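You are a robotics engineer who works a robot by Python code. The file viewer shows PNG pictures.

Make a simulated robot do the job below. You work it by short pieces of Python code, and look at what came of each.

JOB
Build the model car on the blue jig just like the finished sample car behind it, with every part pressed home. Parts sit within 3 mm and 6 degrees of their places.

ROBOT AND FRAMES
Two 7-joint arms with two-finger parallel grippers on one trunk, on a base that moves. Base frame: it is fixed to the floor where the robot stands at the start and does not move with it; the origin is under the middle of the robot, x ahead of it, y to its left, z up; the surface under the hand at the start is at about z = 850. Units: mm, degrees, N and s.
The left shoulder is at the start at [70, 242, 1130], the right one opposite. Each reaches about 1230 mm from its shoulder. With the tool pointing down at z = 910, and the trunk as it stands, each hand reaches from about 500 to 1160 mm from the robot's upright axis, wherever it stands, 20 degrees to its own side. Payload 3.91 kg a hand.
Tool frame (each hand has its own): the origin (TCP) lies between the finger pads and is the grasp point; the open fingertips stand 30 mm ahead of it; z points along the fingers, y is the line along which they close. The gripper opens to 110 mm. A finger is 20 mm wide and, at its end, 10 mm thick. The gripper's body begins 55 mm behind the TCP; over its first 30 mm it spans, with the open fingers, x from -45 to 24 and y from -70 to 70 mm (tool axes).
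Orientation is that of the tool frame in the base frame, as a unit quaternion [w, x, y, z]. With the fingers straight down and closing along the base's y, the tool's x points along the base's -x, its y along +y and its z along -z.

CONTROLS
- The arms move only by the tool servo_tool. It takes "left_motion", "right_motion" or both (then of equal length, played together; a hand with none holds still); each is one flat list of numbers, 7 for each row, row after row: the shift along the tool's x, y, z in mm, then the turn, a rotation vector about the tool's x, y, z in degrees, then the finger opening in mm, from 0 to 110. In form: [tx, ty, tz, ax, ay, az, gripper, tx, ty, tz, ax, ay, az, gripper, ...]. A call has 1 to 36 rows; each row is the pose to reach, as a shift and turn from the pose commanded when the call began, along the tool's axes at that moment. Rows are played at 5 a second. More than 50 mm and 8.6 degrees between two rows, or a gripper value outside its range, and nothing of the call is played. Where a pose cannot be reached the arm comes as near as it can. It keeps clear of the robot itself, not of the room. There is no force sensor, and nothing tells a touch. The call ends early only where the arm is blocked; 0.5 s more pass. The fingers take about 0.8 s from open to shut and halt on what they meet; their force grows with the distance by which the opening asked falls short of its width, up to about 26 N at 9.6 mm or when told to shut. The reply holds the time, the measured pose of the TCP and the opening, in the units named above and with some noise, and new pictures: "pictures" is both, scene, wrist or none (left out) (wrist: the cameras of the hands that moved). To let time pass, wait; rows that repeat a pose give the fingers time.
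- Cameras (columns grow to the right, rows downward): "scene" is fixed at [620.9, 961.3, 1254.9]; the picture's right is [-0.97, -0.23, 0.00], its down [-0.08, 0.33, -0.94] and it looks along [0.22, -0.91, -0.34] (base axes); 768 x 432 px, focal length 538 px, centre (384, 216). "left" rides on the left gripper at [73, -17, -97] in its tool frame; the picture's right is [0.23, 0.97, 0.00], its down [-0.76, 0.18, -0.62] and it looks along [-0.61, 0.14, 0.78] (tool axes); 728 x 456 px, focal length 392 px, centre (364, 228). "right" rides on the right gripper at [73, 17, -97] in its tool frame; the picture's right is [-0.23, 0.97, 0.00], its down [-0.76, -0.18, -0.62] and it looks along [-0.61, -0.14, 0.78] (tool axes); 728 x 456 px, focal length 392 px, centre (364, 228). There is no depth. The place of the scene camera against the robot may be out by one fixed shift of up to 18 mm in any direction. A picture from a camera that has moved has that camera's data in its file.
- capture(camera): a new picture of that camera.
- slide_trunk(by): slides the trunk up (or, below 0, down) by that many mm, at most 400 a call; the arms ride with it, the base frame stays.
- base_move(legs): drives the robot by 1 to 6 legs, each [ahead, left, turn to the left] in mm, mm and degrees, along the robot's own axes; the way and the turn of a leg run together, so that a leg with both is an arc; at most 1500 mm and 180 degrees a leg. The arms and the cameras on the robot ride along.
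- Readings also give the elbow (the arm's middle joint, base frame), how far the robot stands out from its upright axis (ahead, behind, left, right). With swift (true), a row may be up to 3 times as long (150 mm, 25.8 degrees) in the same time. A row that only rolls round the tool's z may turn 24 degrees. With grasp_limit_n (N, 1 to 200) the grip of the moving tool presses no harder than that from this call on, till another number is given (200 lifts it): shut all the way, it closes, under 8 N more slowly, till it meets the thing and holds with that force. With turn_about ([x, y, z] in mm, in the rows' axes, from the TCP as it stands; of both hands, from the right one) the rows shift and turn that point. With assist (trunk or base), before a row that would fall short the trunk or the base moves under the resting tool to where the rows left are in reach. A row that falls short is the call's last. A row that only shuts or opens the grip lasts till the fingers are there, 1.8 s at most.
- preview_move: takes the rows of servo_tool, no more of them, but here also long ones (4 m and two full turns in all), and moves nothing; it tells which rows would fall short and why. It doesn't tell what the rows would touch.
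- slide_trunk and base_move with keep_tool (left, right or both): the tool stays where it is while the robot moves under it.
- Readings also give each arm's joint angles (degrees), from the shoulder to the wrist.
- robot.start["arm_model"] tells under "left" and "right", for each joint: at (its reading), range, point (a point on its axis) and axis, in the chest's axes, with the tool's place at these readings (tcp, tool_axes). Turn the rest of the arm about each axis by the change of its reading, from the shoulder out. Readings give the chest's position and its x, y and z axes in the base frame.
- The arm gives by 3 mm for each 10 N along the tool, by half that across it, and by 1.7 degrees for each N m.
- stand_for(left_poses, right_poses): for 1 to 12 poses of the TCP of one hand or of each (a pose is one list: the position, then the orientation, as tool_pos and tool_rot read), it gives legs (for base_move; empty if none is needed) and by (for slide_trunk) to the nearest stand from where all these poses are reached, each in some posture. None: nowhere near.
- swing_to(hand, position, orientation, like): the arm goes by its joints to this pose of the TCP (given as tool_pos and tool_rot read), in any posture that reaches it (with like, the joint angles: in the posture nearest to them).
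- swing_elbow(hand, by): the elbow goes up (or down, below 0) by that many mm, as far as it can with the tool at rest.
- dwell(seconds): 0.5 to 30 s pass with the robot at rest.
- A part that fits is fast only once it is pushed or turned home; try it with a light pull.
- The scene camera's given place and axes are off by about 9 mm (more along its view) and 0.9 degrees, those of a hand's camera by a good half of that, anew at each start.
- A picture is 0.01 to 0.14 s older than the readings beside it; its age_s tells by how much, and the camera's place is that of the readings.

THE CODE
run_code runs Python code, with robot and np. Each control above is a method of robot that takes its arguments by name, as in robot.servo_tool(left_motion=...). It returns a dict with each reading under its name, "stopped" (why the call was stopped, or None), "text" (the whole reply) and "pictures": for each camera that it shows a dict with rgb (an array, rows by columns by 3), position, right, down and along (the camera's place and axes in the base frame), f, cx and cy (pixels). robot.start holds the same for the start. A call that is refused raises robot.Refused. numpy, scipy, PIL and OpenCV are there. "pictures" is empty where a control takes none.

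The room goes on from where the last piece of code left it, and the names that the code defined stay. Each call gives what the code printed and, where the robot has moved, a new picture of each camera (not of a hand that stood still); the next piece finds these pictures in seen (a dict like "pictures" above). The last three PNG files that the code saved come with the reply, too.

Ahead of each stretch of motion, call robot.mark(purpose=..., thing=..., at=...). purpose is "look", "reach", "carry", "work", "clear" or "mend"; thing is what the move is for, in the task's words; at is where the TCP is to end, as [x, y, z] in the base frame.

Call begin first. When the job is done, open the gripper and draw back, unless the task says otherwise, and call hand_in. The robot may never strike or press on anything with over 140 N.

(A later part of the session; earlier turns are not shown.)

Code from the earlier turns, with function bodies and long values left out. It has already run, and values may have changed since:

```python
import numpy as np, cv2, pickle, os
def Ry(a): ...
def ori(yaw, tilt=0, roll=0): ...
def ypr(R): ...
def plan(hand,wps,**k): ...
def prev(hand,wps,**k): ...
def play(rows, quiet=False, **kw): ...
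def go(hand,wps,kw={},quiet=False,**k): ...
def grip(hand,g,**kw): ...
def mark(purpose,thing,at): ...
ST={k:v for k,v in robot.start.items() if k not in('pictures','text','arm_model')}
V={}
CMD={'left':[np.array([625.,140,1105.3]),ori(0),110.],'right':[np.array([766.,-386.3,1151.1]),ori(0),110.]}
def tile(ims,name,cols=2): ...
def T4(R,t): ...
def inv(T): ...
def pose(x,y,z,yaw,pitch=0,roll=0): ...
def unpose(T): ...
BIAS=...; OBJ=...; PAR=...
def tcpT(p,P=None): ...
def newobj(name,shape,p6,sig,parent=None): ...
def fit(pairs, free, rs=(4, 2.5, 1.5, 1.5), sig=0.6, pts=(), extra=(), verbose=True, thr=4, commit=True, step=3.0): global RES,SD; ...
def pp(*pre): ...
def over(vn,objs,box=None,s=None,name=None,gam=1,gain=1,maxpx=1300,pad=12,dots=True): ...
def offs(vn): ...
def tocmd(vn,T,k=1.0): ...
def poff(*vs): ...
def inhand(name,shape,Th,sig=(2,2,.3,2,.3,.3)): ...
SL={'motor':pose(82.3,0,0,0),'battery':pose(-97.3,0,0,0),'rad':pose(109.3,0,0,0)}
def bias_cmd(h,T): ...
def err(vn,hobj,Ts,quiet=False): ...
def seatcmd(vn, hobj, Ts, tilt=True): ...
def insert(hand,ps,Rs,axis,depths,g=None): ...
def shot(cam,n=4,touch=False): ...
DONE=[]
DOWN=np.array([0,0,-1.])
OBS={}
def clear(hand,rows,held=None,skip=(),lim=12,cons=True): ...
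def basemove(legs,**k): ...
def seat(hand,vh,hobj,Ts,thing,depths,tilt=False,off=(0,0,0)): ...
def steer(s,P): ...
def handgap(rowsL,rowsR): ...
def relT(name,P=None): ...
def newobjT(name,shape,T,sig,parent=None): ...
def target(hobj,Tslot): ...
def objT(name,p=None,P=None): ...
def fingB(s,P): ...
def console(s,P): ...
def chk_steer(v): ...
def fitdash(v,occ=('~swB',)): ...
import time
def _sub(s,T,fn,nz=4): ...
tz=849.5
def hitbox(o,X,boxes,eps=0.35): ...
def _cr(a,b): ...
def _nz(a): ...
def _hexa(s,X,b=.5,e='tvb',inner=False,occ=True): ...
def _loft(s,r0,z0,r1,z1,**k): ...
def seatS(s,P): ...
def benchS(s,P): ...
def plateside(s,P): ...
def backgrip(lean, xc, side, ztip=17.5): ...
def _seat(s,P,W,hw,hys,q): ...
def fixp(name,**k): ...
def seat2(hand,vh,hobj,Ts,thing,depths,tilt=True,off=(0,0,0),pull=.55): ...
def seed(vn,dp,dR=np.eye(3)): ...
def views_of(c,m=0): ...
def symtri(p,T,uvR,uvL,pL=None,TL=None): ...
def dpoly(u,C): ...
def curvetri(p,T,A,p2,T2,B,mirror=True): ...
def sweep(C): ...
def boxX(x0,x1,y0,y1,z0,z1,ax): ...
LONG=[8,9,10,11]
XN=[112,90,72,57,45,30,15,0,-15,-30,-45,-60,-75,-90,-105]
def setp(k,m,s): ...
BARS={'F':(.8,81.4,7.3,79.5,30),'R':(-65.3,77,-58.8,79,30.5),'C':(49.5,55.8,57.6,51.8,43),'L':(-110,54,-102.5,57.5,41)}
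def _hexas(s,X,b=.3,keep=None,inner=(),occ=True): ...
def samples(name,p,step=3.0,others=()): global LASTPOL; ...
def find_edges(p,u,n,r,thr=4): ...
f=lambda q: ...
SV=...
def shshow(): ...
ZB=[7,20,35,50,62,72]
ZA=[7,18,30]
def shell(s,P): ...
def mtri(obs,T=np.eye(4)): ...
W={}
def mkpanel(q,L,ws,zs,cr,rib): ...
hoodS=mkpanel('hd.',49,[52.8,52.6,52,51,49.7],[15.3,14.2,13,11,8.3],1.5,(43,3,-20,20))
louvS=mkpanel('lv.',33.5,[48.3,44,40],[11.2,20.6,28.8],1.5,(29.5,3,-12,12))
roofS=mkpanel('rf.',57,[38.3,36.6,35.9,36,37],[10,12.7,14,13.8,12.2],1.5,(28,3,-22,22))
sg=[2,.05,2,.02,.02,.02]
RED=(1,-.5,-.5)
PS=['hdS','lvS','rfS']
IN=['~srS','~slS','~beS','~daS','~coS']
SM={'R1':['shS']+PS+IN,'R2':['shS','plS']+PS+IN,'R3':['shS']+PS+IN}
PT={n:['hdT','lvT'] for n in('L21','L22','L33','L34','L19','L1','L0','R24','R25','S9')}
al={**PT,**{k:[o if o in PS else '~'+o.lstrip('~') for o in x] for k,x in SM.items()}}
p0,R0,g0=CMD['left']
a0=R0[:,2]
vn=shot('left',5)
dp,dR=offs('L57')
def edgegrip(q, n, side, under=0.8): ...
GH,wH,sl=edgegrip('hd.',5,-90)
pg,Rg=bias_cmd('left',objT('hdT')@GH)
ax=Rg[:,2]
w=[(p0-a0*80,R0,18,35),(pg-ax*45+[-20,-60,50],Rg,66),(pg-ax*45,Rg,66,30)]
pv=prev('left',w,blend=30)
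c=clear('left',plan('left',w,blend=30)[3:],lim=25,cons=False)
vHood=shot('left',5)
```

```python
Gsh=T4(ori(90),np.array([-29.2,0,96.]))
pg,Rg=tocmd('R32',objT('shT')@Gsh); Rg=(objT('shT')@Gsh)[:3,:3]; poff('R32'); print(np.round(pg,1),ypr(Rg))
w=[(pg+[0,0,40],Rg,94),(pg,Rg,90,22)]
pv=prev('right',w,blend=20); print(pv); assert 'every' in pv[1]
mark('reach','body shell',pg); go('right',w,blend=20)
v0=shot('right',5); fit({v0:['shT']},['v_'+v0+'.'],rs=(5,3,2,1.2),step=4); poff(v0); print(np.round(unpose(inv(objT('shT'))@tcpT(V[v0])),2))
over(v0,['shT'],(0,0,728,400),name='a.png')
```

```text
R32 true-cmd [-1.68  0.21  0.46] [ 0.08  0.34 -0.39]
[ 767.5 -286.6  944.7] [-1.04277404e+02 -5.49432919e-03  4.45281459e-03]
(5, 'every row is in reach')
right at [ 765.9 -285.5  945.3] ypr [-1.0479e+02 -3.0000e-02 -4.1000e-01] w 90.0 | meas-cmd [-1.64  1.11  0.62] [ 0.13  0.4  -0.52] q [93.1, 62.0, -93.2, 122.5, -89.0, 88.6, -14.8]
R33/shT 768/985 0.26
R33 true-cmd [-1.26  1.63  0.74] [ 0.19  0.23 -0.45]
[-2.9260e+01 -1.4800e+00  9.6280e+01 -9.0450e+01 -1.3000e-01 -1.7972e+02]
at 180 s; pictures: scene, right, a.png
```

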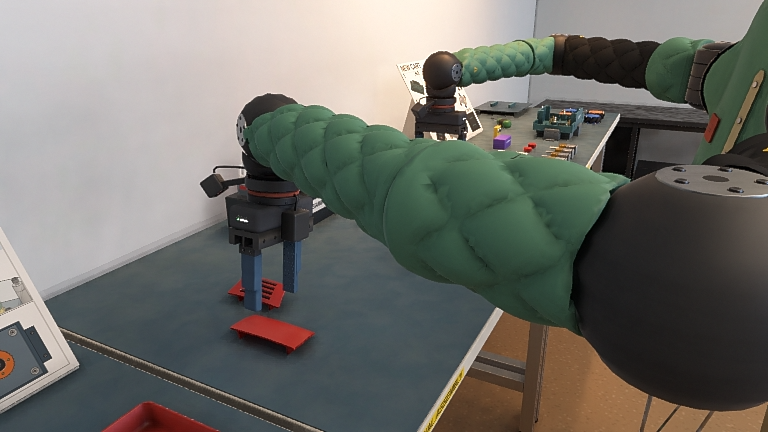

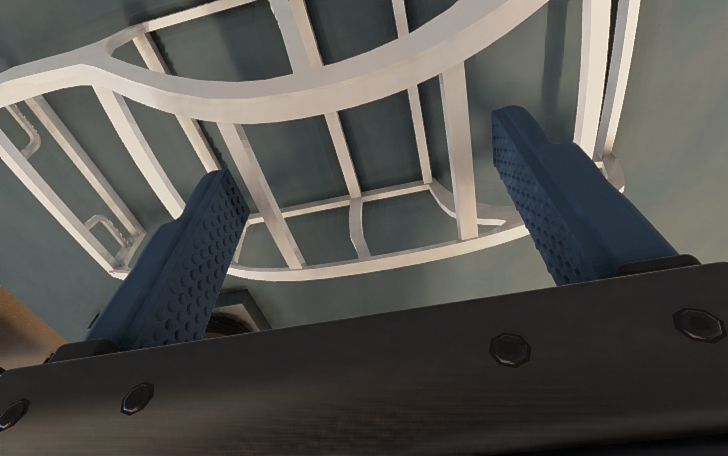

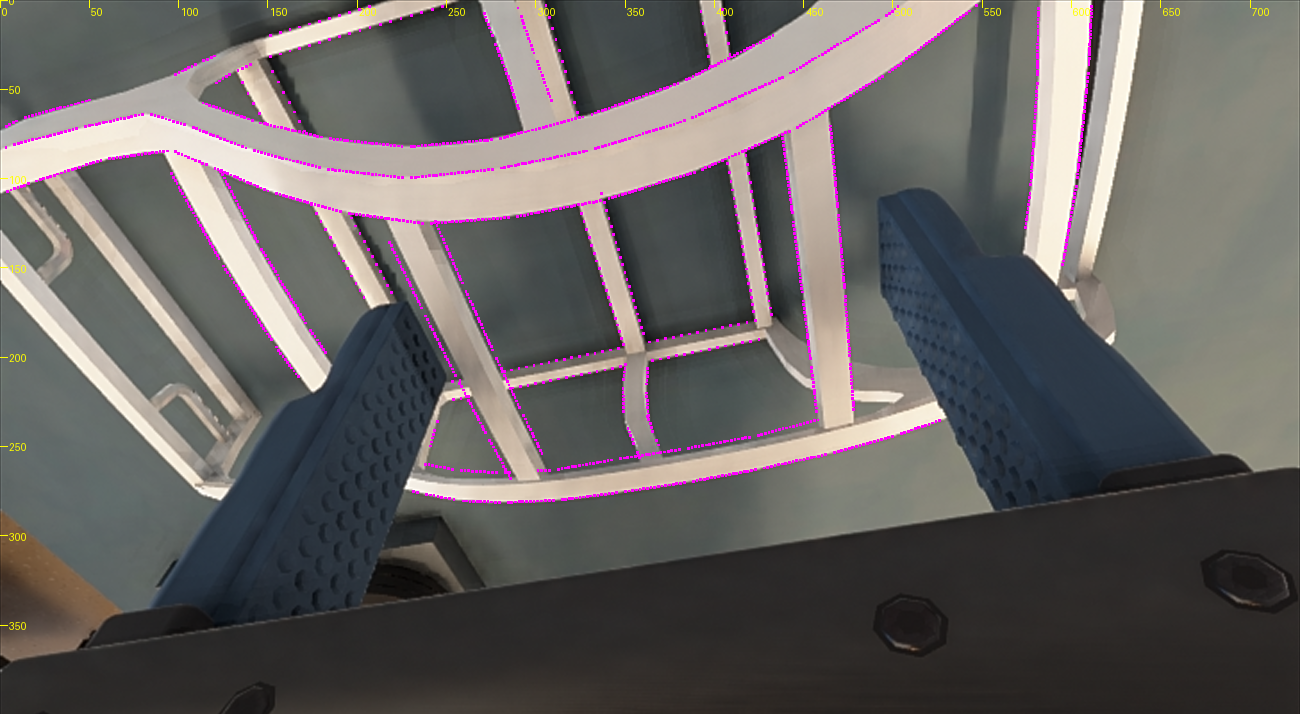

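```python
p=V['R33']; T=objT('shT')
for k,(a,b) in {'noseLow rear':((208.5,90),(251,180))}.items(): print(k,*symtri(V['R32'],T,a,b))
setp('sr.ti',3.5,1.5); setp('sr.di',1,1)
for k,m,s in [('x0',119,2),('x1',124,2),('z0',4,2),('z1',9,2),('X0',118,2),('X1',123,2),('Z0',35,2),('Z1',40,2)]: setp('sn.'+k,m,s)
_shell0=shell
def shell(s,P):
    oc=P is PAR; g=lambda k:P['sf.'+k]; X=[]
    for sg in(1,-1): X.append(boxX(-53,53,sg*g('yi'),sg*g('yo'),0,g('h'),'x'))
    for k in 'fmr': X.append(boxX(g(k+'0'),g(k+'1'),-50,50,0,g(k+'h'),'y'))
    for k,(a,b,c,d,W) in BARS.items():
        q=lambda n:P['sb.'+k+n]; C=[]
        for u in(-.97,-.5,0,.5,.97):
            w=1-u*u; dx=q('bx')*w; dz=q('bz')*w
            C.append([(q('x0')+dx,u*W,q('z0')+dz-q('t')),(q('x1')+dx,u*W,q('z1')+dz-q('t')),(q('x1')+dx,u*W,q('z1')+dz),(q('x0')+dx,u*W,q('z0')+dz)])
        X.append(sweep(C))
    q=lambda n:P['sn.'+n]
    X.append(boxX(q('x0'),q('x1'),-46,46,q('z0'),q('z1'),'y')); X.append(boxX(q('X0'),q('X1'),-44,44,q('Z0'),q('Z1'),'y'))
    t=P['sp.t']
    for sg in(1,-1):
        rc=lambda x0,x1,y,z,t=4.2:[(x0,sg*(y-t),z),(x1,sg*(y-t),z),(x1,sg*y,z),(x0,sg*y,z)]
        X.append(sweep([rc(P['sp.a%d'%i],P['sp.b%d'%i],P['sp.y%d'%i],z,t) for i,z in enumerate(ZB)]))
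        X.append(sweep([rc(P['sp.c%d'%i],P['sp.d%d'%i],P['sp.e%d'%i],z,t) for i,z in enumerate(ZA)]))
    s.hexas(np.concatenate(X),keep=LONG,occ=oc)
    for sg in(1,-1):
        C=[]
        for i,x in enumerate(XN):
            q=lambda n:P['sr.%s%d'%(n,i)]
            C.append([(x,sg*(q('yO')+P['sr.di']-q('w')),q('zO')-P['sr.ti']),(x,sg*(q('yO')+q('dy')),q('zL')),(x,sg*q('yO'),q('zO')),(x,sg*(q('yO')-q('w')),q('zO')+q('dz'))])
        X=sweep(C); low=np.array([1,1,0,0,1,1,1,1,1,1,1,0,0,0],bool)
        s.hexas(X[low],keep=LONG,inner=[9],occ=oc); s.hexas(X[~low],keep=[9,10],inner=[9],occ=oc)
        if oc:
            rc=lambda x0,x1,y,z,t=4.6:[(x0,sg*(y-t),z),(x1,sg*(y-t),z),(x1,sg*y,z),(x0,sg*y,z)]
            s.hexas(np.concatenate([sweep([rc(52,62,55,31),rc(42,72,52.5,46)]),sweep([rc(53,62,55.6,0),rc(53,62,55.6,6.5)]),sweep([rc(-16,-9,55.4,4),rc(-16,-9,55.4,6.5)]),
              sweep([rc(-60,-53,55.6,0),rc(-60,-53,55.6,5),rc(-71,-57,55.5,22),rc(-95,-65,54,34),rc(-125,-78,50,54),rc(-92,-63,43,69)]),sweep([rc(-140,-120,54,12),rc(-142,-100,54,34),rc(-132,-100,50,52)]),sweep([rc(119,127,52,3),rc(117,126,51,40)])]),keep=[])
OBJ['shT']['shape']=shell; OBJ['shS']['shape']=shell
tile([over('R33',['shT'],(0,80,170,290),s=3.5),over('R32',['shT'],(165,60,270,210),s=4.9),over('L55',['shT'],(600,180,728,270),s=5),over('R1',['shS','~hdS'],(265,20,385,210),s=3.8)],'a.png')
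```

```text
noseLow rear [110.8  38.6  21.4] 0.6
at 180 s; pictures: a.png
```

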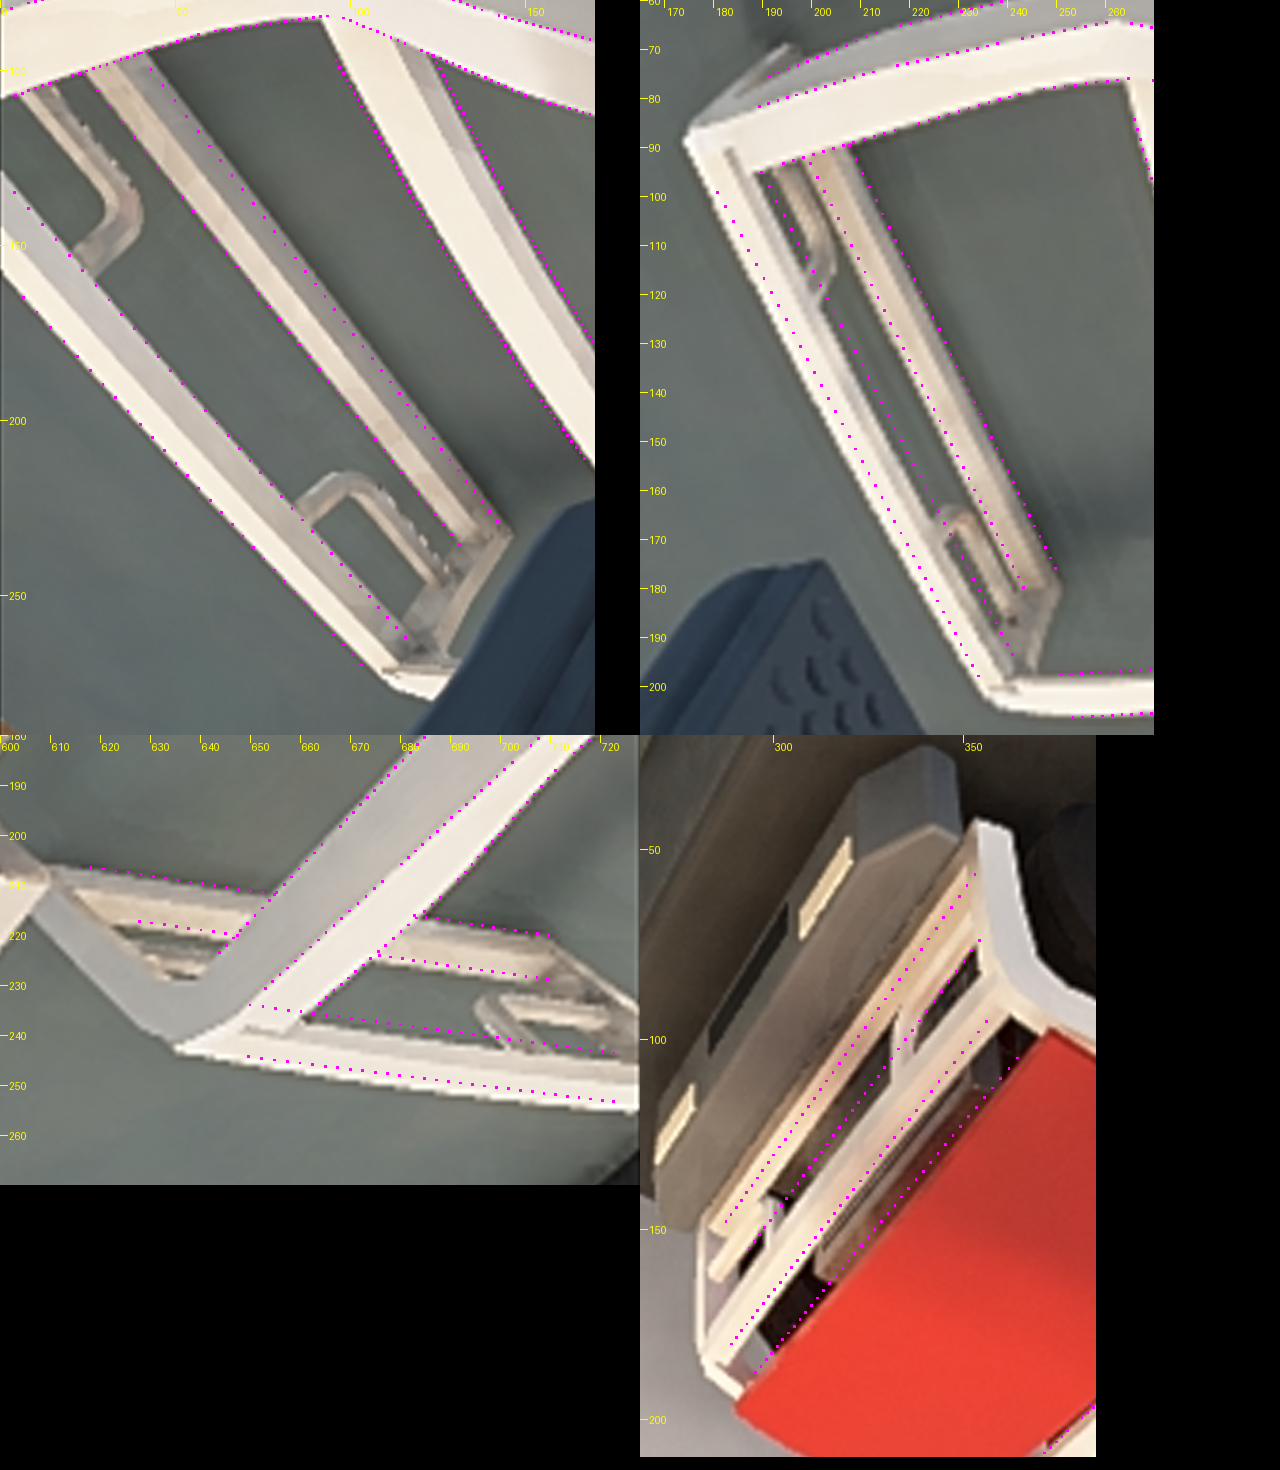

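```python
for k,m in [('x0',120),('x1',126),('z0',2.5),('z1',7),('X0',121.5),('X1',127),('Z0',31),('Z1',36.5)]: setp('sn.'+k,m,2)
for q in('lv.','rf.'): setp(q+'t',2.4,.05)
for i in range(3): PAR['lv.z%d'%i]+=.8
for i in range(5): PAR['rf.z%d'%i]+=1
SV['R33']=['shT']
al={**SV,**{k:[o if o not in PS else '~'+o for o in x] for k,x in SM.items()}}
fixp('shS',x=(-1.72,.5))
t0=time.time()
fit(al,['shT.','shS.x','sr.','sf.','sb.','sp.','sn.','v_R32.','v_R33.','v_R10.','v_R16.','v_R0.','v_R13.','v_R1.'],rs=(4,2.5,1.5),step=6); pp('shT.','shS.','sf.','sb.','sn.','sr.ti','sr.di'); print(time.time()-t0)
print(np.round([[XN[i]]+[PAR['sr.%s%d'%(k,i)] for k in('yO','zO','w','dz','dy','zL')] for i in range(len(XN))],1))
over('R33',['shT'],(0,0,728,400),name='a.png')
```

```text
R32/shT 536/545 0.14 | R10/shT 223/242 0.09 | R30/shT 268/280 0.10 | R13/shT 290/311 0.12 | L11/shT 296/306 0.12 | R0/shT 121/129 0.13 | R16/shT 232/248 0.14 | L49/shT 131/134 0.07 | L55/shT 121/126 0.14 | R33/shT 762/800 0.13 | R1/shS 231/264 0.20 | R2/shS 290/327 0.19 | R2/plS 39/39 0.06 | R3/shS 211/215 0.15
shT. x=737.53(0.18) y=-279.07(0.07) z=849.22(0.05) a=165.71(0.03) b=0.00(0.02) c=-0.01(0.02)
shS. x=-1.69(0.18) y=0.00(0.00) z=0.00(0.00) a=0.00(0.00) b=0.00(0.00) c=0.00(0.00)
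sf. yi=51.71(0.04) yo=55.34(0.04) h=5.61(0.06) x0=-60.50(0.30) x1=61.55(0.30) f0=55.05(0.19) f1=61.50(0.19) fh=4.66(0.14) m0=-15.54(0.19) m1=-9.40(0.19) mh=4.75(0.11) r0=-55.69(0.19) r1=-50.81(0.19) rh=4.56(0.11)
sb. Fx0=1.53(0.21) Fz0=78.54(0.27) Fx1=6.86(0.21) Fz1=78.56(0.25) Fbx=0.02(0.11) Fbz=0.90(0.25) Ft=4.65(0.37) Rx0=-65.83(0.21) Rz0=76.69(0.28) Rx1=-58.83(0.21) Rz1=79.40(1.25) Rbx=0.07(0.12) Rbz=1.33(0.36) Rt=4.76(1.20) Cx0=52.06(0.20) Cz0=47.53(0.15) Cx1=59.79(0.20) Cz1=47.07(0.15) Cbx=2.52(0.10) Cbz=1.16(0.17) Ct=3.28(0.15) Lx0=-112.81(0.44) Lz0=53.04(0.95) Lx1=-104.36(0.34) Lz1=58.04(1.28) Lbx=-1.89(0.46) Lbz=0.93(1.02) Lt=4.66(1.22)
sn. x0=120.49(0.24) x1=125.26(0.24) z0=1.53(0.23) z1=7.75(0.20) X0=122.08(0.20) X1=126.80(0.20) Z0=31.15(0.13) Z1=36.92(0.14)
sr.ti =1.11(0.27)
sr.di =0.35(0.26)
74.96036100387573
[[ 112.    51.5   42.     7.5    1.5    1.7   34.1]
 [  90.    53.1   45.3    7.3    1.7    3.3   37.2]
 [  72.    52.7   46.8    6.5    0.     3.5   37.7]
 [  57.    52.1   47.5    7.3    0.5    1.5   39.7]
 [  45.    49.2   55.6    7.4    1.3    2.7   47.9]
 [  30.    44.6   65.8    7.5    1.4    3.1   58.8]
 [  15.    40.5   73.7    7.5    1.2    3.5   67.3]
 [   0.    37.3   79.1    7.4    1.     3.6   73. ]
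 [ -15.    36.    81.4    7.4    1.4    3.5   75.6]
 [ -30.    35.6   82.     7.5    1.2    3.9   75.7]
 [ -45.    36.2   81.2    7.3    1.4    4.2   74.3]
 [ -60.    38.    78.2    7.5    1.4    4.7   69.8]
 [ -75.    41.    72.9    7.4    1.5    2.7   60.9]
 [ -90.    45.1   65.5    7.6    0.7    2.7   53.5]
 [-105.    49.4   56.8    7.4    0.3    1.5   46.1]]
at 180 s; pictures: a.png
```

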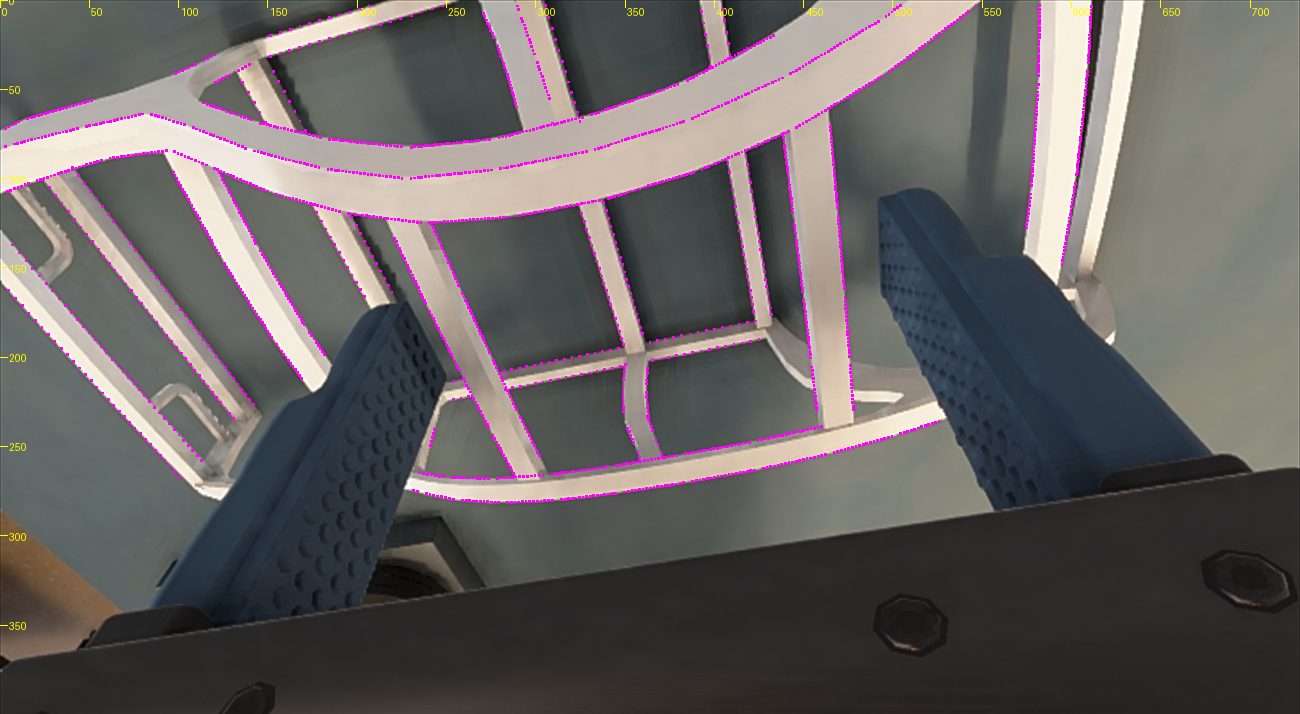

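```python
SL['shell']=pose(-1.7,0,0,0)
grip('right',0); v1=shot('right',5)
Th=inv(tcpT(V['R33']))@objT('shT'); print(np.round(unpose(Th),2))
inhand('shH',shell,Th,(1.5,1.5,1,1,1,1)); OBJ['shH']['pol']=(1,1,1); OBJ['shH']['fat']=0
fit({v1:['shH']},['shH.'],rs=(4,2,1.2),step=4); pp('shH.')
over(v1,['shH'],(0,0,728,400),name='a.png')
```

```text
right at [ 766.2 -285.7  945.8] ypr [-1.0479e+02 -1.0000e-02 -5.7000e-01] w 72.5 | meas-cmd [-1.34  0.91  1.12] [ 0.15  0.56 -0.52] q [93.1, 61.9, -93.1, 122.5, -88.9, 88.7, -14.8]
[  -1.86  -28.72   96.39  -90.43   -0.39 -179.92]
R34/shH 1042/1118 0.13
shH. x=-1.68(0.03) y=-28.65(0.01) z=96.94(0.02) a=-90.43(0.01) b=-0.46(0.01) c=-179.96(0.02)
at 181 s; pictures: scene, right, a.png
```

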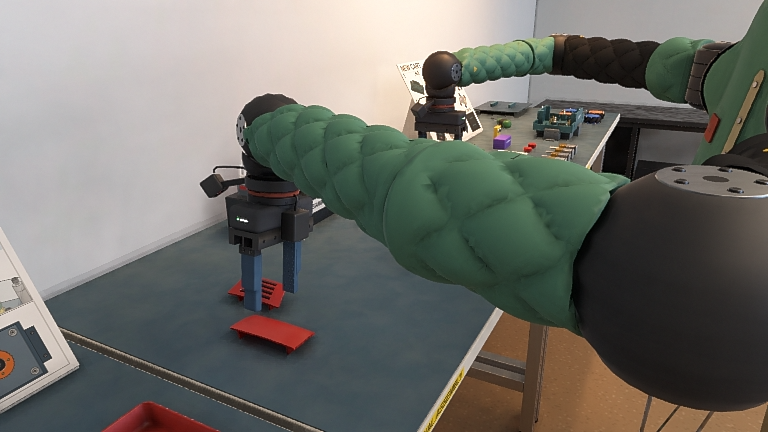

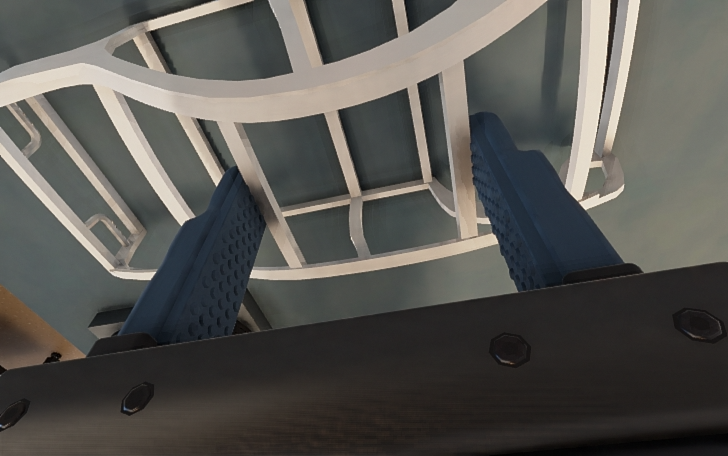

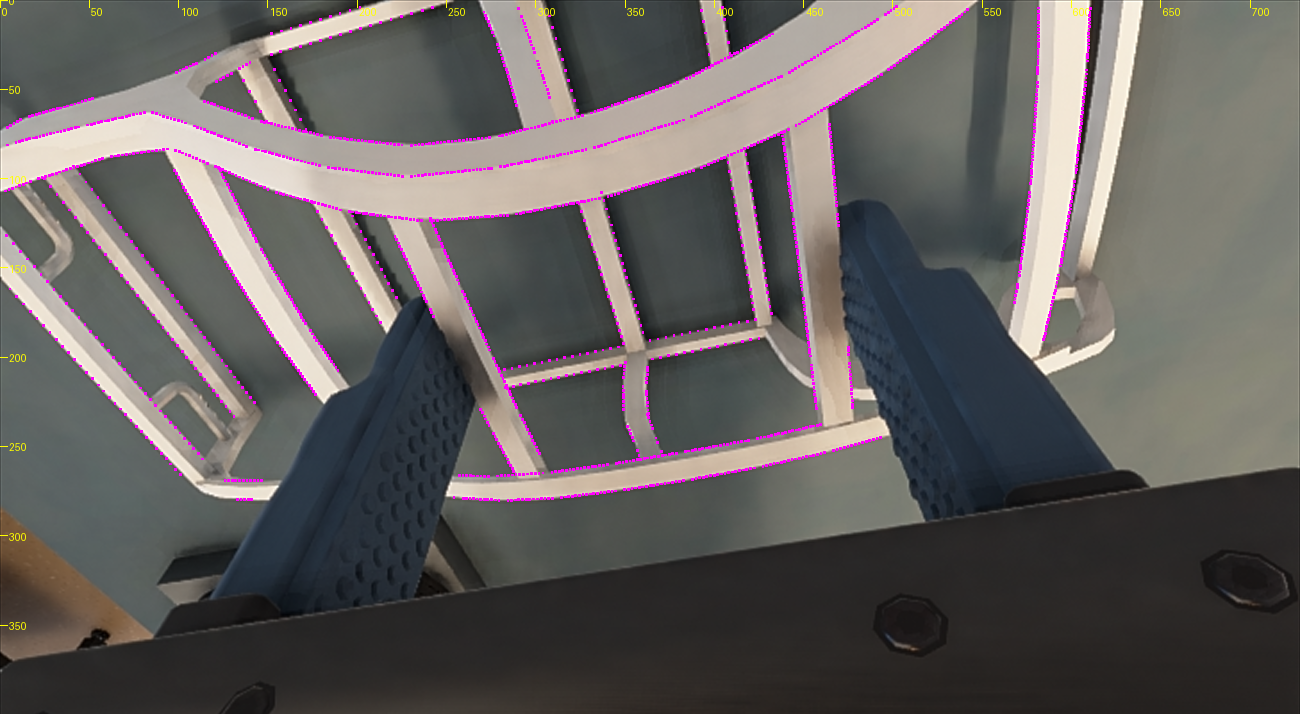

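```python
del OBS['shell']
def locate2(vn,hobj,Ts,objs,dp0=None,rs=(5,3,1.5,1.2),hs=(3,1.5,1.2),occ=(),step=3):
    if dp0 is not None: seed(vn,np.array(dp0[0]),dp0[1])
    fit({vn:[hobj]+['~'+o for o in occ]},[hobj+'.'],rs=hs,step=step); pp(hobj+'.')
    fit({vn:list(objs)+['~'+hobj]+['~'+o for o in occ]},['v_'+vn+'.'],rs=rs,step=step); poff(vn); return err(vn,hobj,Ts)
def carry2(hand,hobj,Ts,hover,thing,hb,lift,over_,skip=(),mid=(),**k):
    Tt=target(hobj,Ts); p,R=bias_cmd(hand,Tt); print('to',np.round(p,1),np.round(ypr(R),1))
    p0,R0_,g=CMD[hand]
    w=[(p0+np.array(lift),R0_,g,35)]+list(mid)+[(p+[0,0,over_],R,g),(p+[0,0,hover],R,g,20)]
    pv=prev(hand,w,blend=25,**k); print(pv); rows=plan(hand,w,blend=25,**k); c=clear(hand,rows[1:],(hobj,hb,ST[hand+'_gripper_width']),skip=skip,lim=10,cons=False)
    o='left' if hand=='right' else 'right'; oth=[tuple(CMD[o])]*len(rows); print('hand gap',min(handgap(rows,oth) if hand=='left' else handgap(oth,rows)))
    if 'every' not in pv[1] or any(x[0]<1 for x in c.values()): print('NOT RUN'); return None
    mark('carry',thing,p); play({hand:rows}); return shot(hand,5)
BIAS['right']=np.array([-1,.8,.5])
vh=carry2('right','shH',SL['shell']@pose(-1,0,0,0),66,'body shell',(-142,128,-56,56,0,83),(0,0,140),88)
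CARO=['car','jig']+[o for o in DONE if o!='swC']
if vh:
    POL=False; locate2(vh,'shH',SL['shell'],CARO); over(vh,['shH']+CARO,(0,0,728,400),name='a.png')
```

```text
to [705.6  18.2 997.3] [-14.5   0.1  -0.5]
(18, 'every row is in reach')
clearance (17 rows): {('held', 'car'): (8.0, 16)}
hand gap 259.9
right at [ 705.5   20.5 1063.5] ypr [-14.93  -0.15  -0.6 ] w 72.5 | meas-cmd [-0.07  2.34  0.25] [-0.06  0.28 -0.44] q [98.4, 29.8, -84.3, 120.8, -78.8, 95.0, -73.2]
R35/shH 1317/1385 0.16
shH. x=-1.64(0.03) y=-28.66(0.01) z=96.97(0.02) a=-90.41(0.01) b=-0.45(0.01) c=-179.99(0.02)
R35/car 132/136 0.20 | R35/moC 14/20 0.29 | R35/btC 44/45 0.56 | R35/raC 34/35 0.15 | R35/daC 88/98 0.44 | R35/coC 1/2 1.06 | R35/beC 111/118 0.38 | R35/srC 34/35 0.24 | R35/slC 30/31 0.48
R35 true-cmd [-0.87  0.96  0.56] [ 0.05  0.17 -0.32]
R35 part in slot frame [-1.16 -0.25 66.02 -0.34 -0.   -0.2 ]
at 185 s; pictures: scene, right, a.png
```

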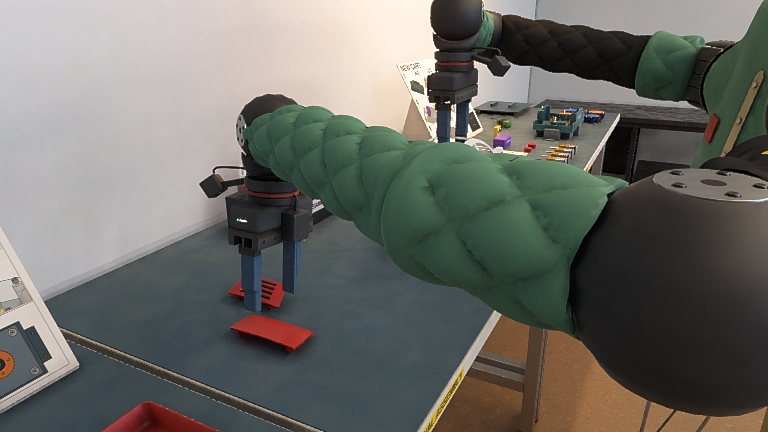

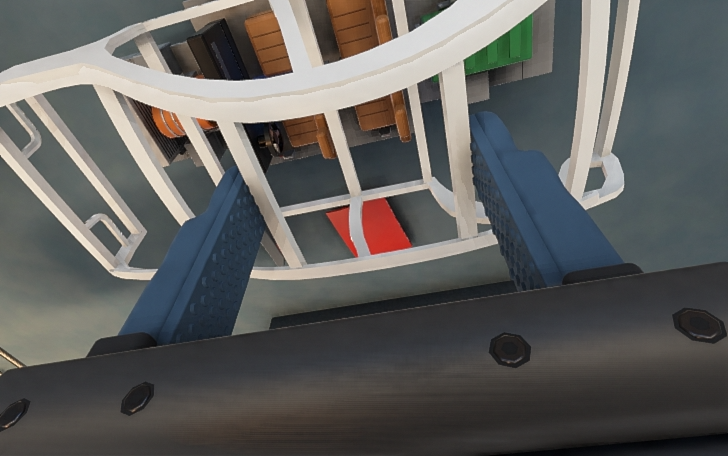

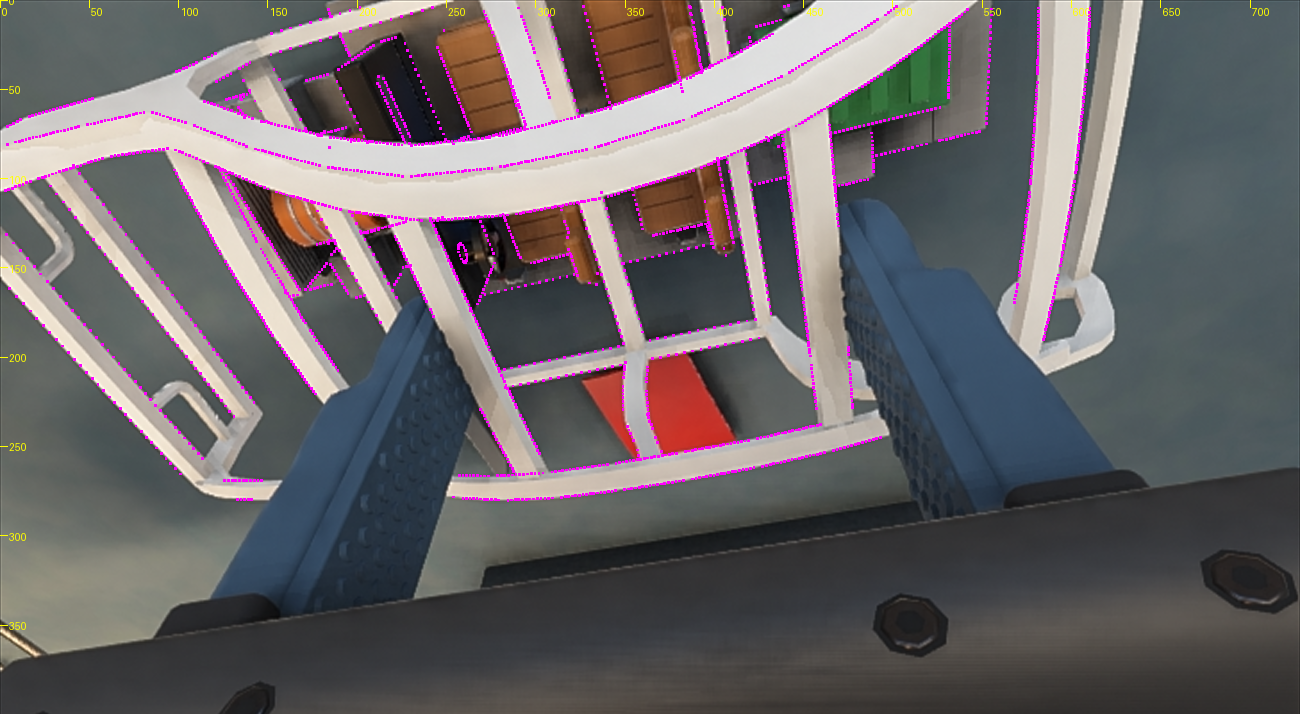

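```python
fixp('beC',x=(-36.33,.2),y=(-.3,.3),a=(-.2,.2),b=(.1,.2),c=(0,.1)); fixp('slC',z=(0,.1),b=(0,.1),c=(0,.1))
pp('daC.','raC.','btC.'); print({k:round(PAR[k],2) for k in PAR if k.startswith('da.')})
Ts1=SL['shell']@pose(-1.0,0,0,0)
ps,Rs=seatcmd(vh,'shH',Ts1,tilt=True)
mark('carry','body shell',ps); insert('right',ps,Rs,DOWN,[63,58,51,45,43])
vh2=shot('right',5); locate2(vh2,'shH',SL['shell'],CARO,dp0=offs(vh),rs=(3,2,1.5,1.2),hs=(1.5,1.2))
over(vh2,['shH']+CARO,(100,0,600,260),name='a.png')
```

```text
daC. x=46.30(0.00) y=0.00(0.00) z=0.20(0.00) a=0.00(0.00) b=0.00(0.00) c=0.00(0.00)
raC. x=109.82(0.00) y=0.00(0.00) z=0.00(0.00) a=0.00(0.00) b=0.00(0.00) c=0.00(0.00)
btC. x=-96.44(0.00) y=0.00(0.00) z=0.00(0.00) a=0.00(0.00) b=0.00(0.00) c=0.00(0.00)
{'da.w': np.float64(4.69), 'da.l': np.float64(41.19), 'da.h': np.float64(39.49), 'da.hy': np.float64(23.83), 'da.hz': np.float64(29.34), 'da.hr': np.float64(2.6), 'da.z1': np.float64(9.5), 'da.rr': np.float64(3.29), 'da.s0': np.float64(-9.15), 'da.s1': np.float64(8.94), 'da.s2': np.float64(23.3), 'da.s3': np.float64(36.03), 'da.t0': np.float64(-36.04), 'da.t1': np.float64(-16.03), 'da.t2': np.float64(29.23), 'da.t3': np.float64(34.84)}
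right at [ 705.2   20.  1042.2] ypr [-14.25   0.17  -0.44] w 72.5 | meas-cmd [-0.22  1.99  1.97] [ 0.06  0.12 -0.1 ] q [96.9, 30.0, -85.3, 121.6, -81.2, 94.1, -73.4]
R36/shH 1313/1386 0.17
shH. x=-1.65(0.03) y=-28.66(0.01) z=96.97(0.02) a=-90.41(0.01) b=-0.46(0.01) c=-179.99(0.02)
R36/car 136/142 0.26 | R36/moC 20/21 0.60 | R36/btC 52/53 0.58 | R36/raC 45/49 0.10 | R36/daC 71/89 0.54 | R36/beC 115/120 0.27 | R36/srC 32/33 0.27 | R36/slC 46/47 0.44
R36 true-cmd [-0.61  0.92  1.2 ] [ 0.08  0.02 -0.22]
R36 part in slot frame [-1.14  0.65 43.62  0.09  0.07  0.14]
at 188 s; pictures: scene, right, a.png
```

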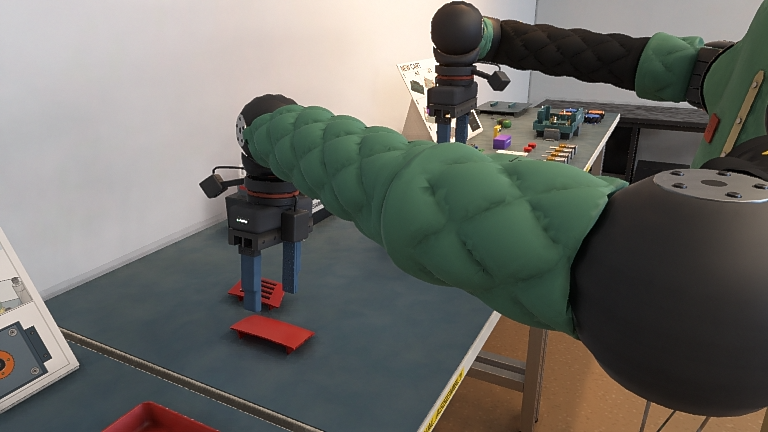

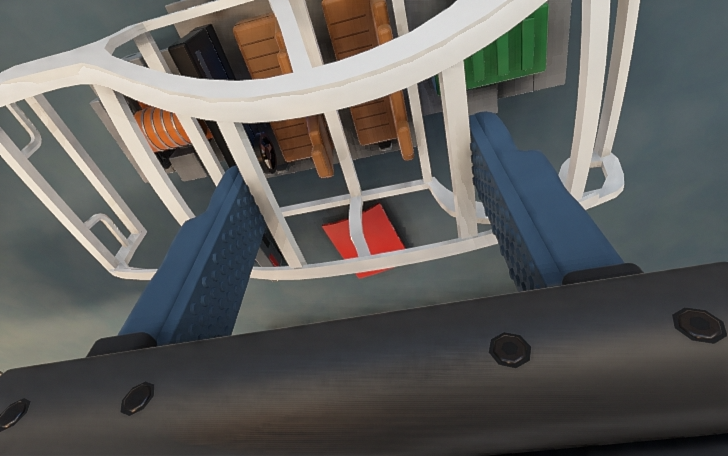

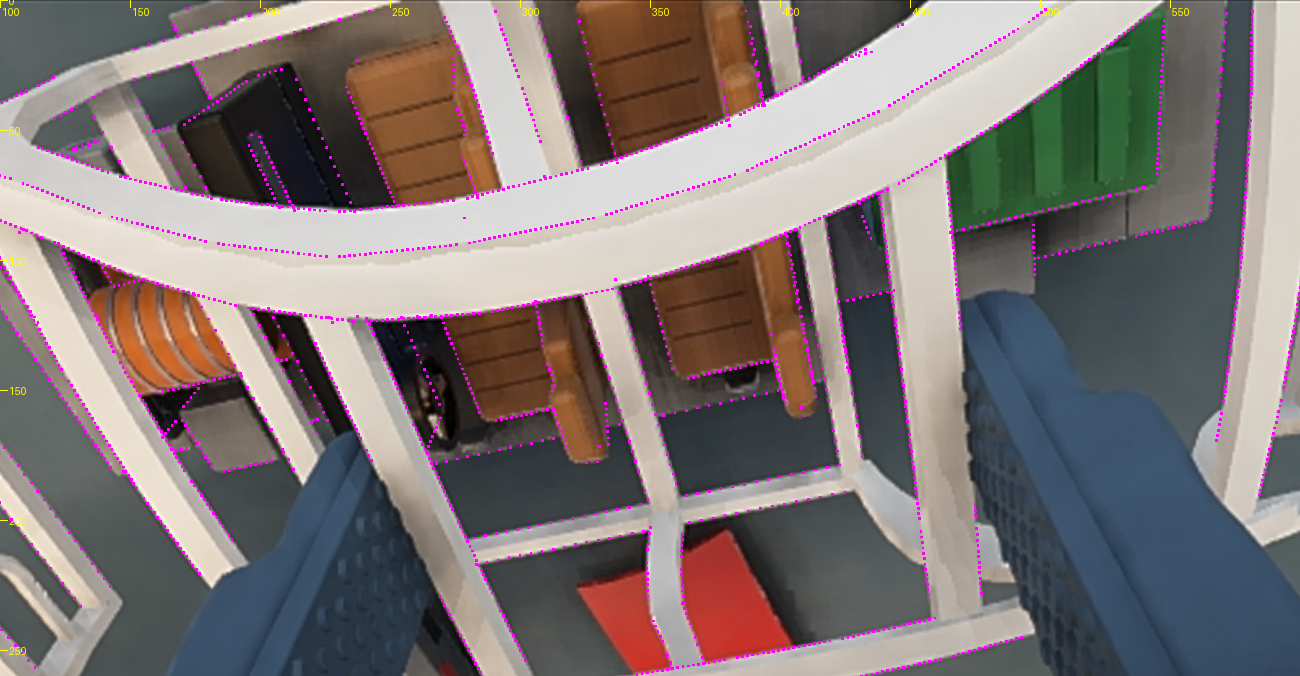

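```python
ps,Rs=seatcmd(vh2,'shH',SL['shell']@pose(-.5,0,0,0),tilt=True)
mark('carry','body shell',ps); insert('right',ps,Rs,DOWN,[41,36,29,21,14,11.5])
vh3=shot('right',5); locate2(vh3,'shH',SL['shell'],CARO,dp0=offs(vh2),rs=(3,2,1.5,1.2),hs=(1.5,1.2))
over(vh3,['shH']+CARO,(50,0,630,280),name='a.png')
```

```text
right at [ 705.4   18.6 1009.4] ypr [-14.48  -0.27  -0.61] w 72.5 | meas-cmd [0.37 1.03 1.32] [ 0.04  0.44 -0.23] q [94.7, 30.1, -86.8, 122.0, -83.6, 93.0, -73.4]
R37/shH 1279/1386 0.18
shH. x=-1.65(0.03) y=-28.67(0.01) z=96.95(0.02) a=-90.40(0.01) b=-0.44(0.01) c=-179.98(0.02)
R37/car 122/128 0.29 | R37/moC 28/30 0.27 | R37/btC 58/59 0.27 | R37/raC 86/100 0.27 | R37/daC 75/79 0.65 | R37/coC 17/18 0.75 | R37/beC 131/136 0.29 | R37/srC 21/24 0.19 | R37/slC 54/54 0.49
R37 true-cmd [-0.18  0.78  1.22] [-0.11  0.38 -0.14]
R37 part in slot frame [ 1.000e-02  1.000e-02  1.168e+01  7.000e-02 -2.900e-01 -2.900e-01]
at 189 s; pictures: scene, right, a.png
```

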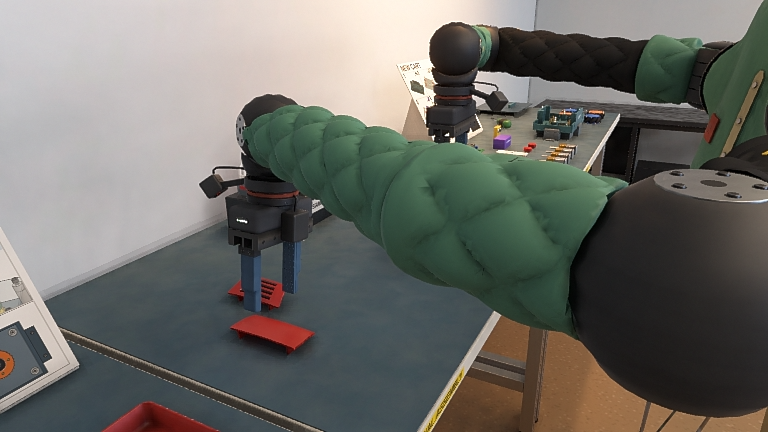

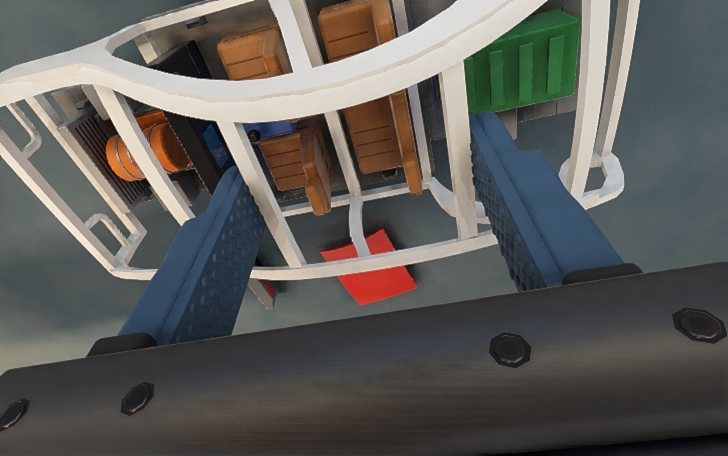

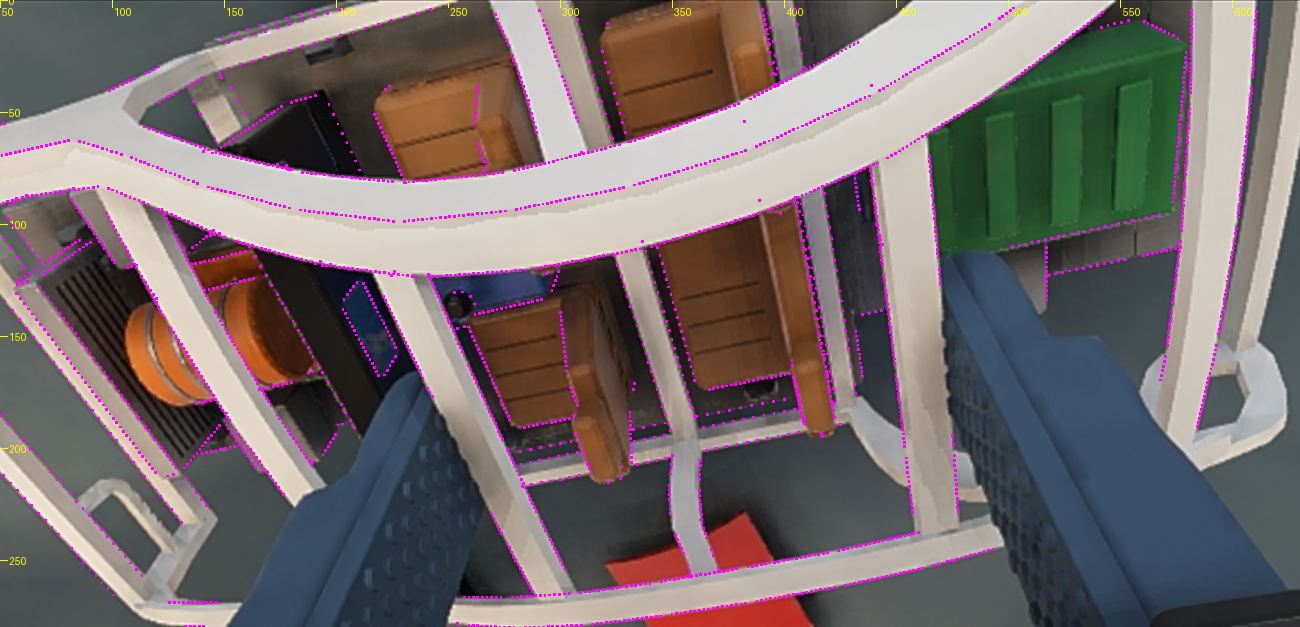

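```python
ps,Rs=seatcmd(vh3,'shH',SL['shell']@pose(0,0,0,0,-.08,-.08),tilt=True)
mark('work','body shell',ps); insert('right',ps,Rs,DOWN,[9.5,7,4.5,2,-2,-6,-6])
vs=shot('right',5,touch=True); dp,dR=offs(vh3); locate2(vs,'shH',SL['shell'],CARO,dp0=(dp+[0,0,6],dR),rs=(4,2,1.5,1.2),hs=(2,1.2))
print('tcp in car',np.round((inv(objT('car'))@tcpT(V[vs]))[:3,3],2))
over(vs,['shH']+CARO,(0,0,630,280),name='a.png')
```

```text
right at [705.1  19.1 996.8] ypr [-14.48   0.19  -0.55] w 72.5 | meas-cmd [0.44 1.8  6.29] [-0.17  0.24 -0.16] q [93.9, 30.1, -87.4, 122.3, -85.2, 92.5, -73.2]
R38/shH 1268/1383 0.18
shH. x=-1.36(0.03) y=-28.61(0.01) z=96.97(0.02) a=-90.40(0.01) b=-0.48(0.01) c=-180.20(0.02)
R38/car 157/163 0.29 | R38/moC 28/34 0.47 | R38/btC 33/33 0.18 | R38/raC 107/108 0.17 | R38/daC 80/85 0.47 | R38/coC 25/28 0.62 | R38/beC 119/130 0.42 | R38/srC 25/27 0.20 | R38/slC 42/45 0.35
R38 true-cmd [-0.75  0.41  7.38] [-0.06  0.06 -0.09]
R38 part in slot frame [ 0.22 -0.23  0.08  0.05  0.09 -0.02]
tcp in car [-30.76  -1.73  96.85]
at 191 s; pictures: scene, right, a.png
```

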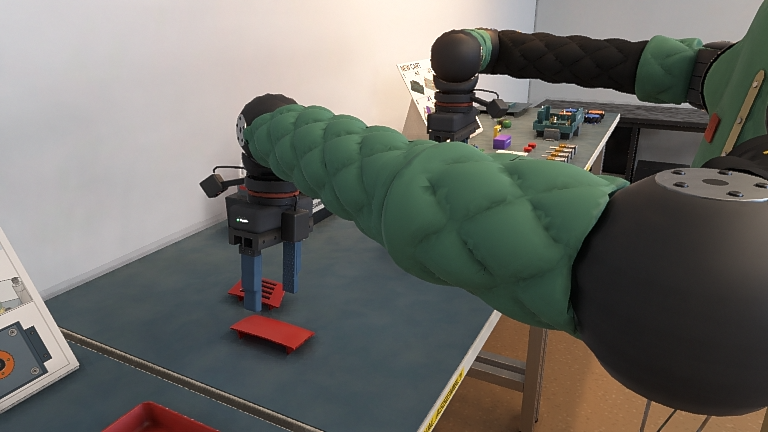

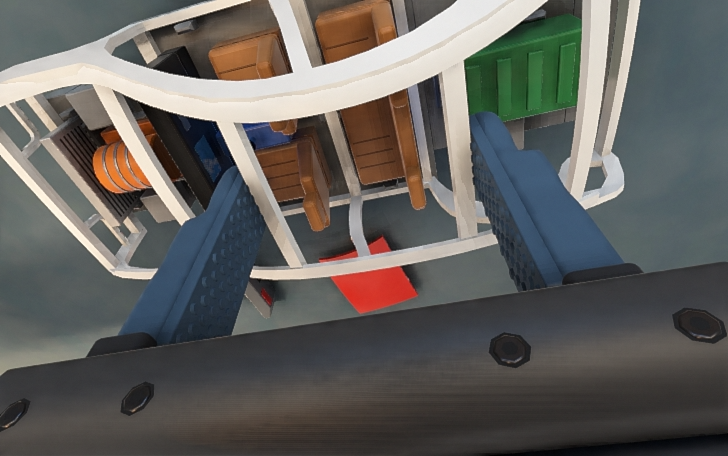

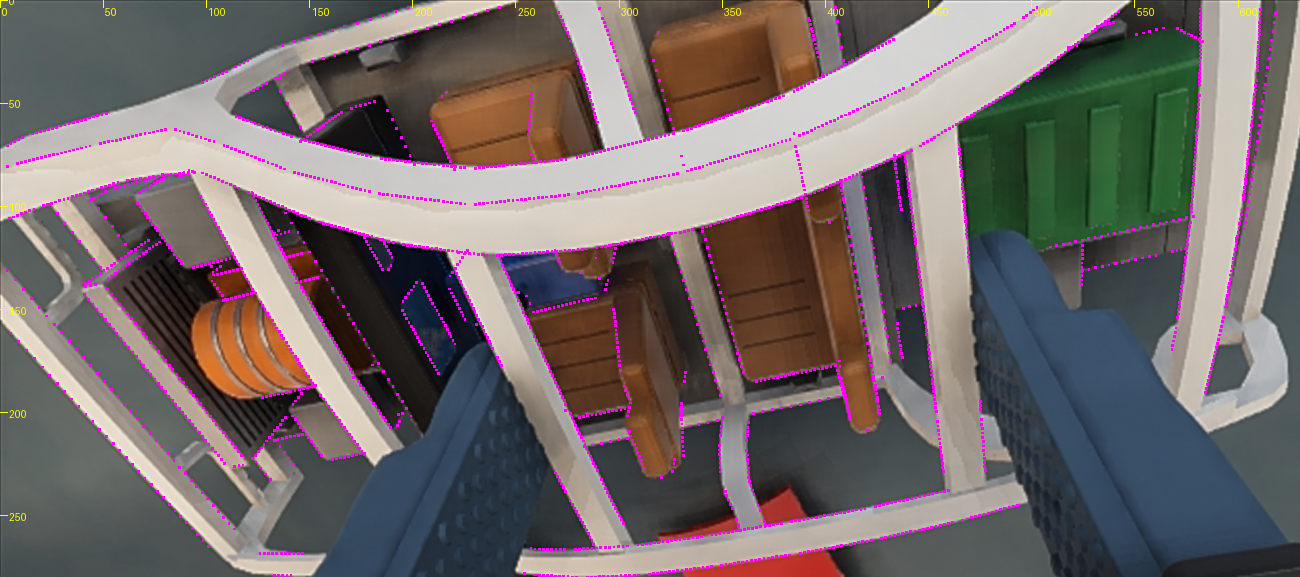

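```python
give=offs(vs)[0][2]-offs(vh3)[0][2]; p0,R0_,g=CMD['right']
play({'right':[(p0+[0,0,d],R0_,g) for d in (give*.6,give,give+.7)]})
v2=shot('right',5,touch=True); dp,dR=offs(vs); locate2(v2,'shH',SL['shell'],CARO,dp0=(dp-[0,0,give+.5],dR),rs=(3,2,1.5,1.2),hs=(2,1.2))
print('tcp in car',np.round((inv(objT('car'))@tcpT(V[v2]))[:3,3],2),'give %.2f held %.2f'%(give,offs(vh3)[0][2]-offs(v2)[0][2]))
```

```text
right at [705.1  19.1 996.8] ypr [-14.48   0.07  -0.57] w 72.5 | meas-cmd [ 0.44  1.8  -0.57] [-0.16  0.35 -0.16] q [95.1, 30.2, -87.9, 122.4, -84.3, 92.0, -73.2]
R39/shH 1270/1387 0.18
shH. x=-1.40(0.03) y=-28.62(0.01) z=96.96(0.02) a=-90.40(0.01) b=-0.48(0.01) c=-180.18(0.02)
R39/car 156/164 0.31 | R39/moC 30/34 0.45 | R39/btC 31/33 0.17 | R39/raC 104/108 0.16 | R39/daC 81/85 0.47 | R39/coC 24/28 0.81 | R39/beC 117/130 0.43 | R39/srC 25/26 0.21 | R39/slC 43/45 0.40
R39 true-cmd [-0.67  0.38  0.49] [-0.05  0.1  -0.08]
R39 part in slot frame [ 0.23 -0.18  0.05  0.06  0.09 -0.03]
tcp in car [-30.75  -1.65  96.81] give 6.16 held 0.73
at 191 s; pictures: scene
```

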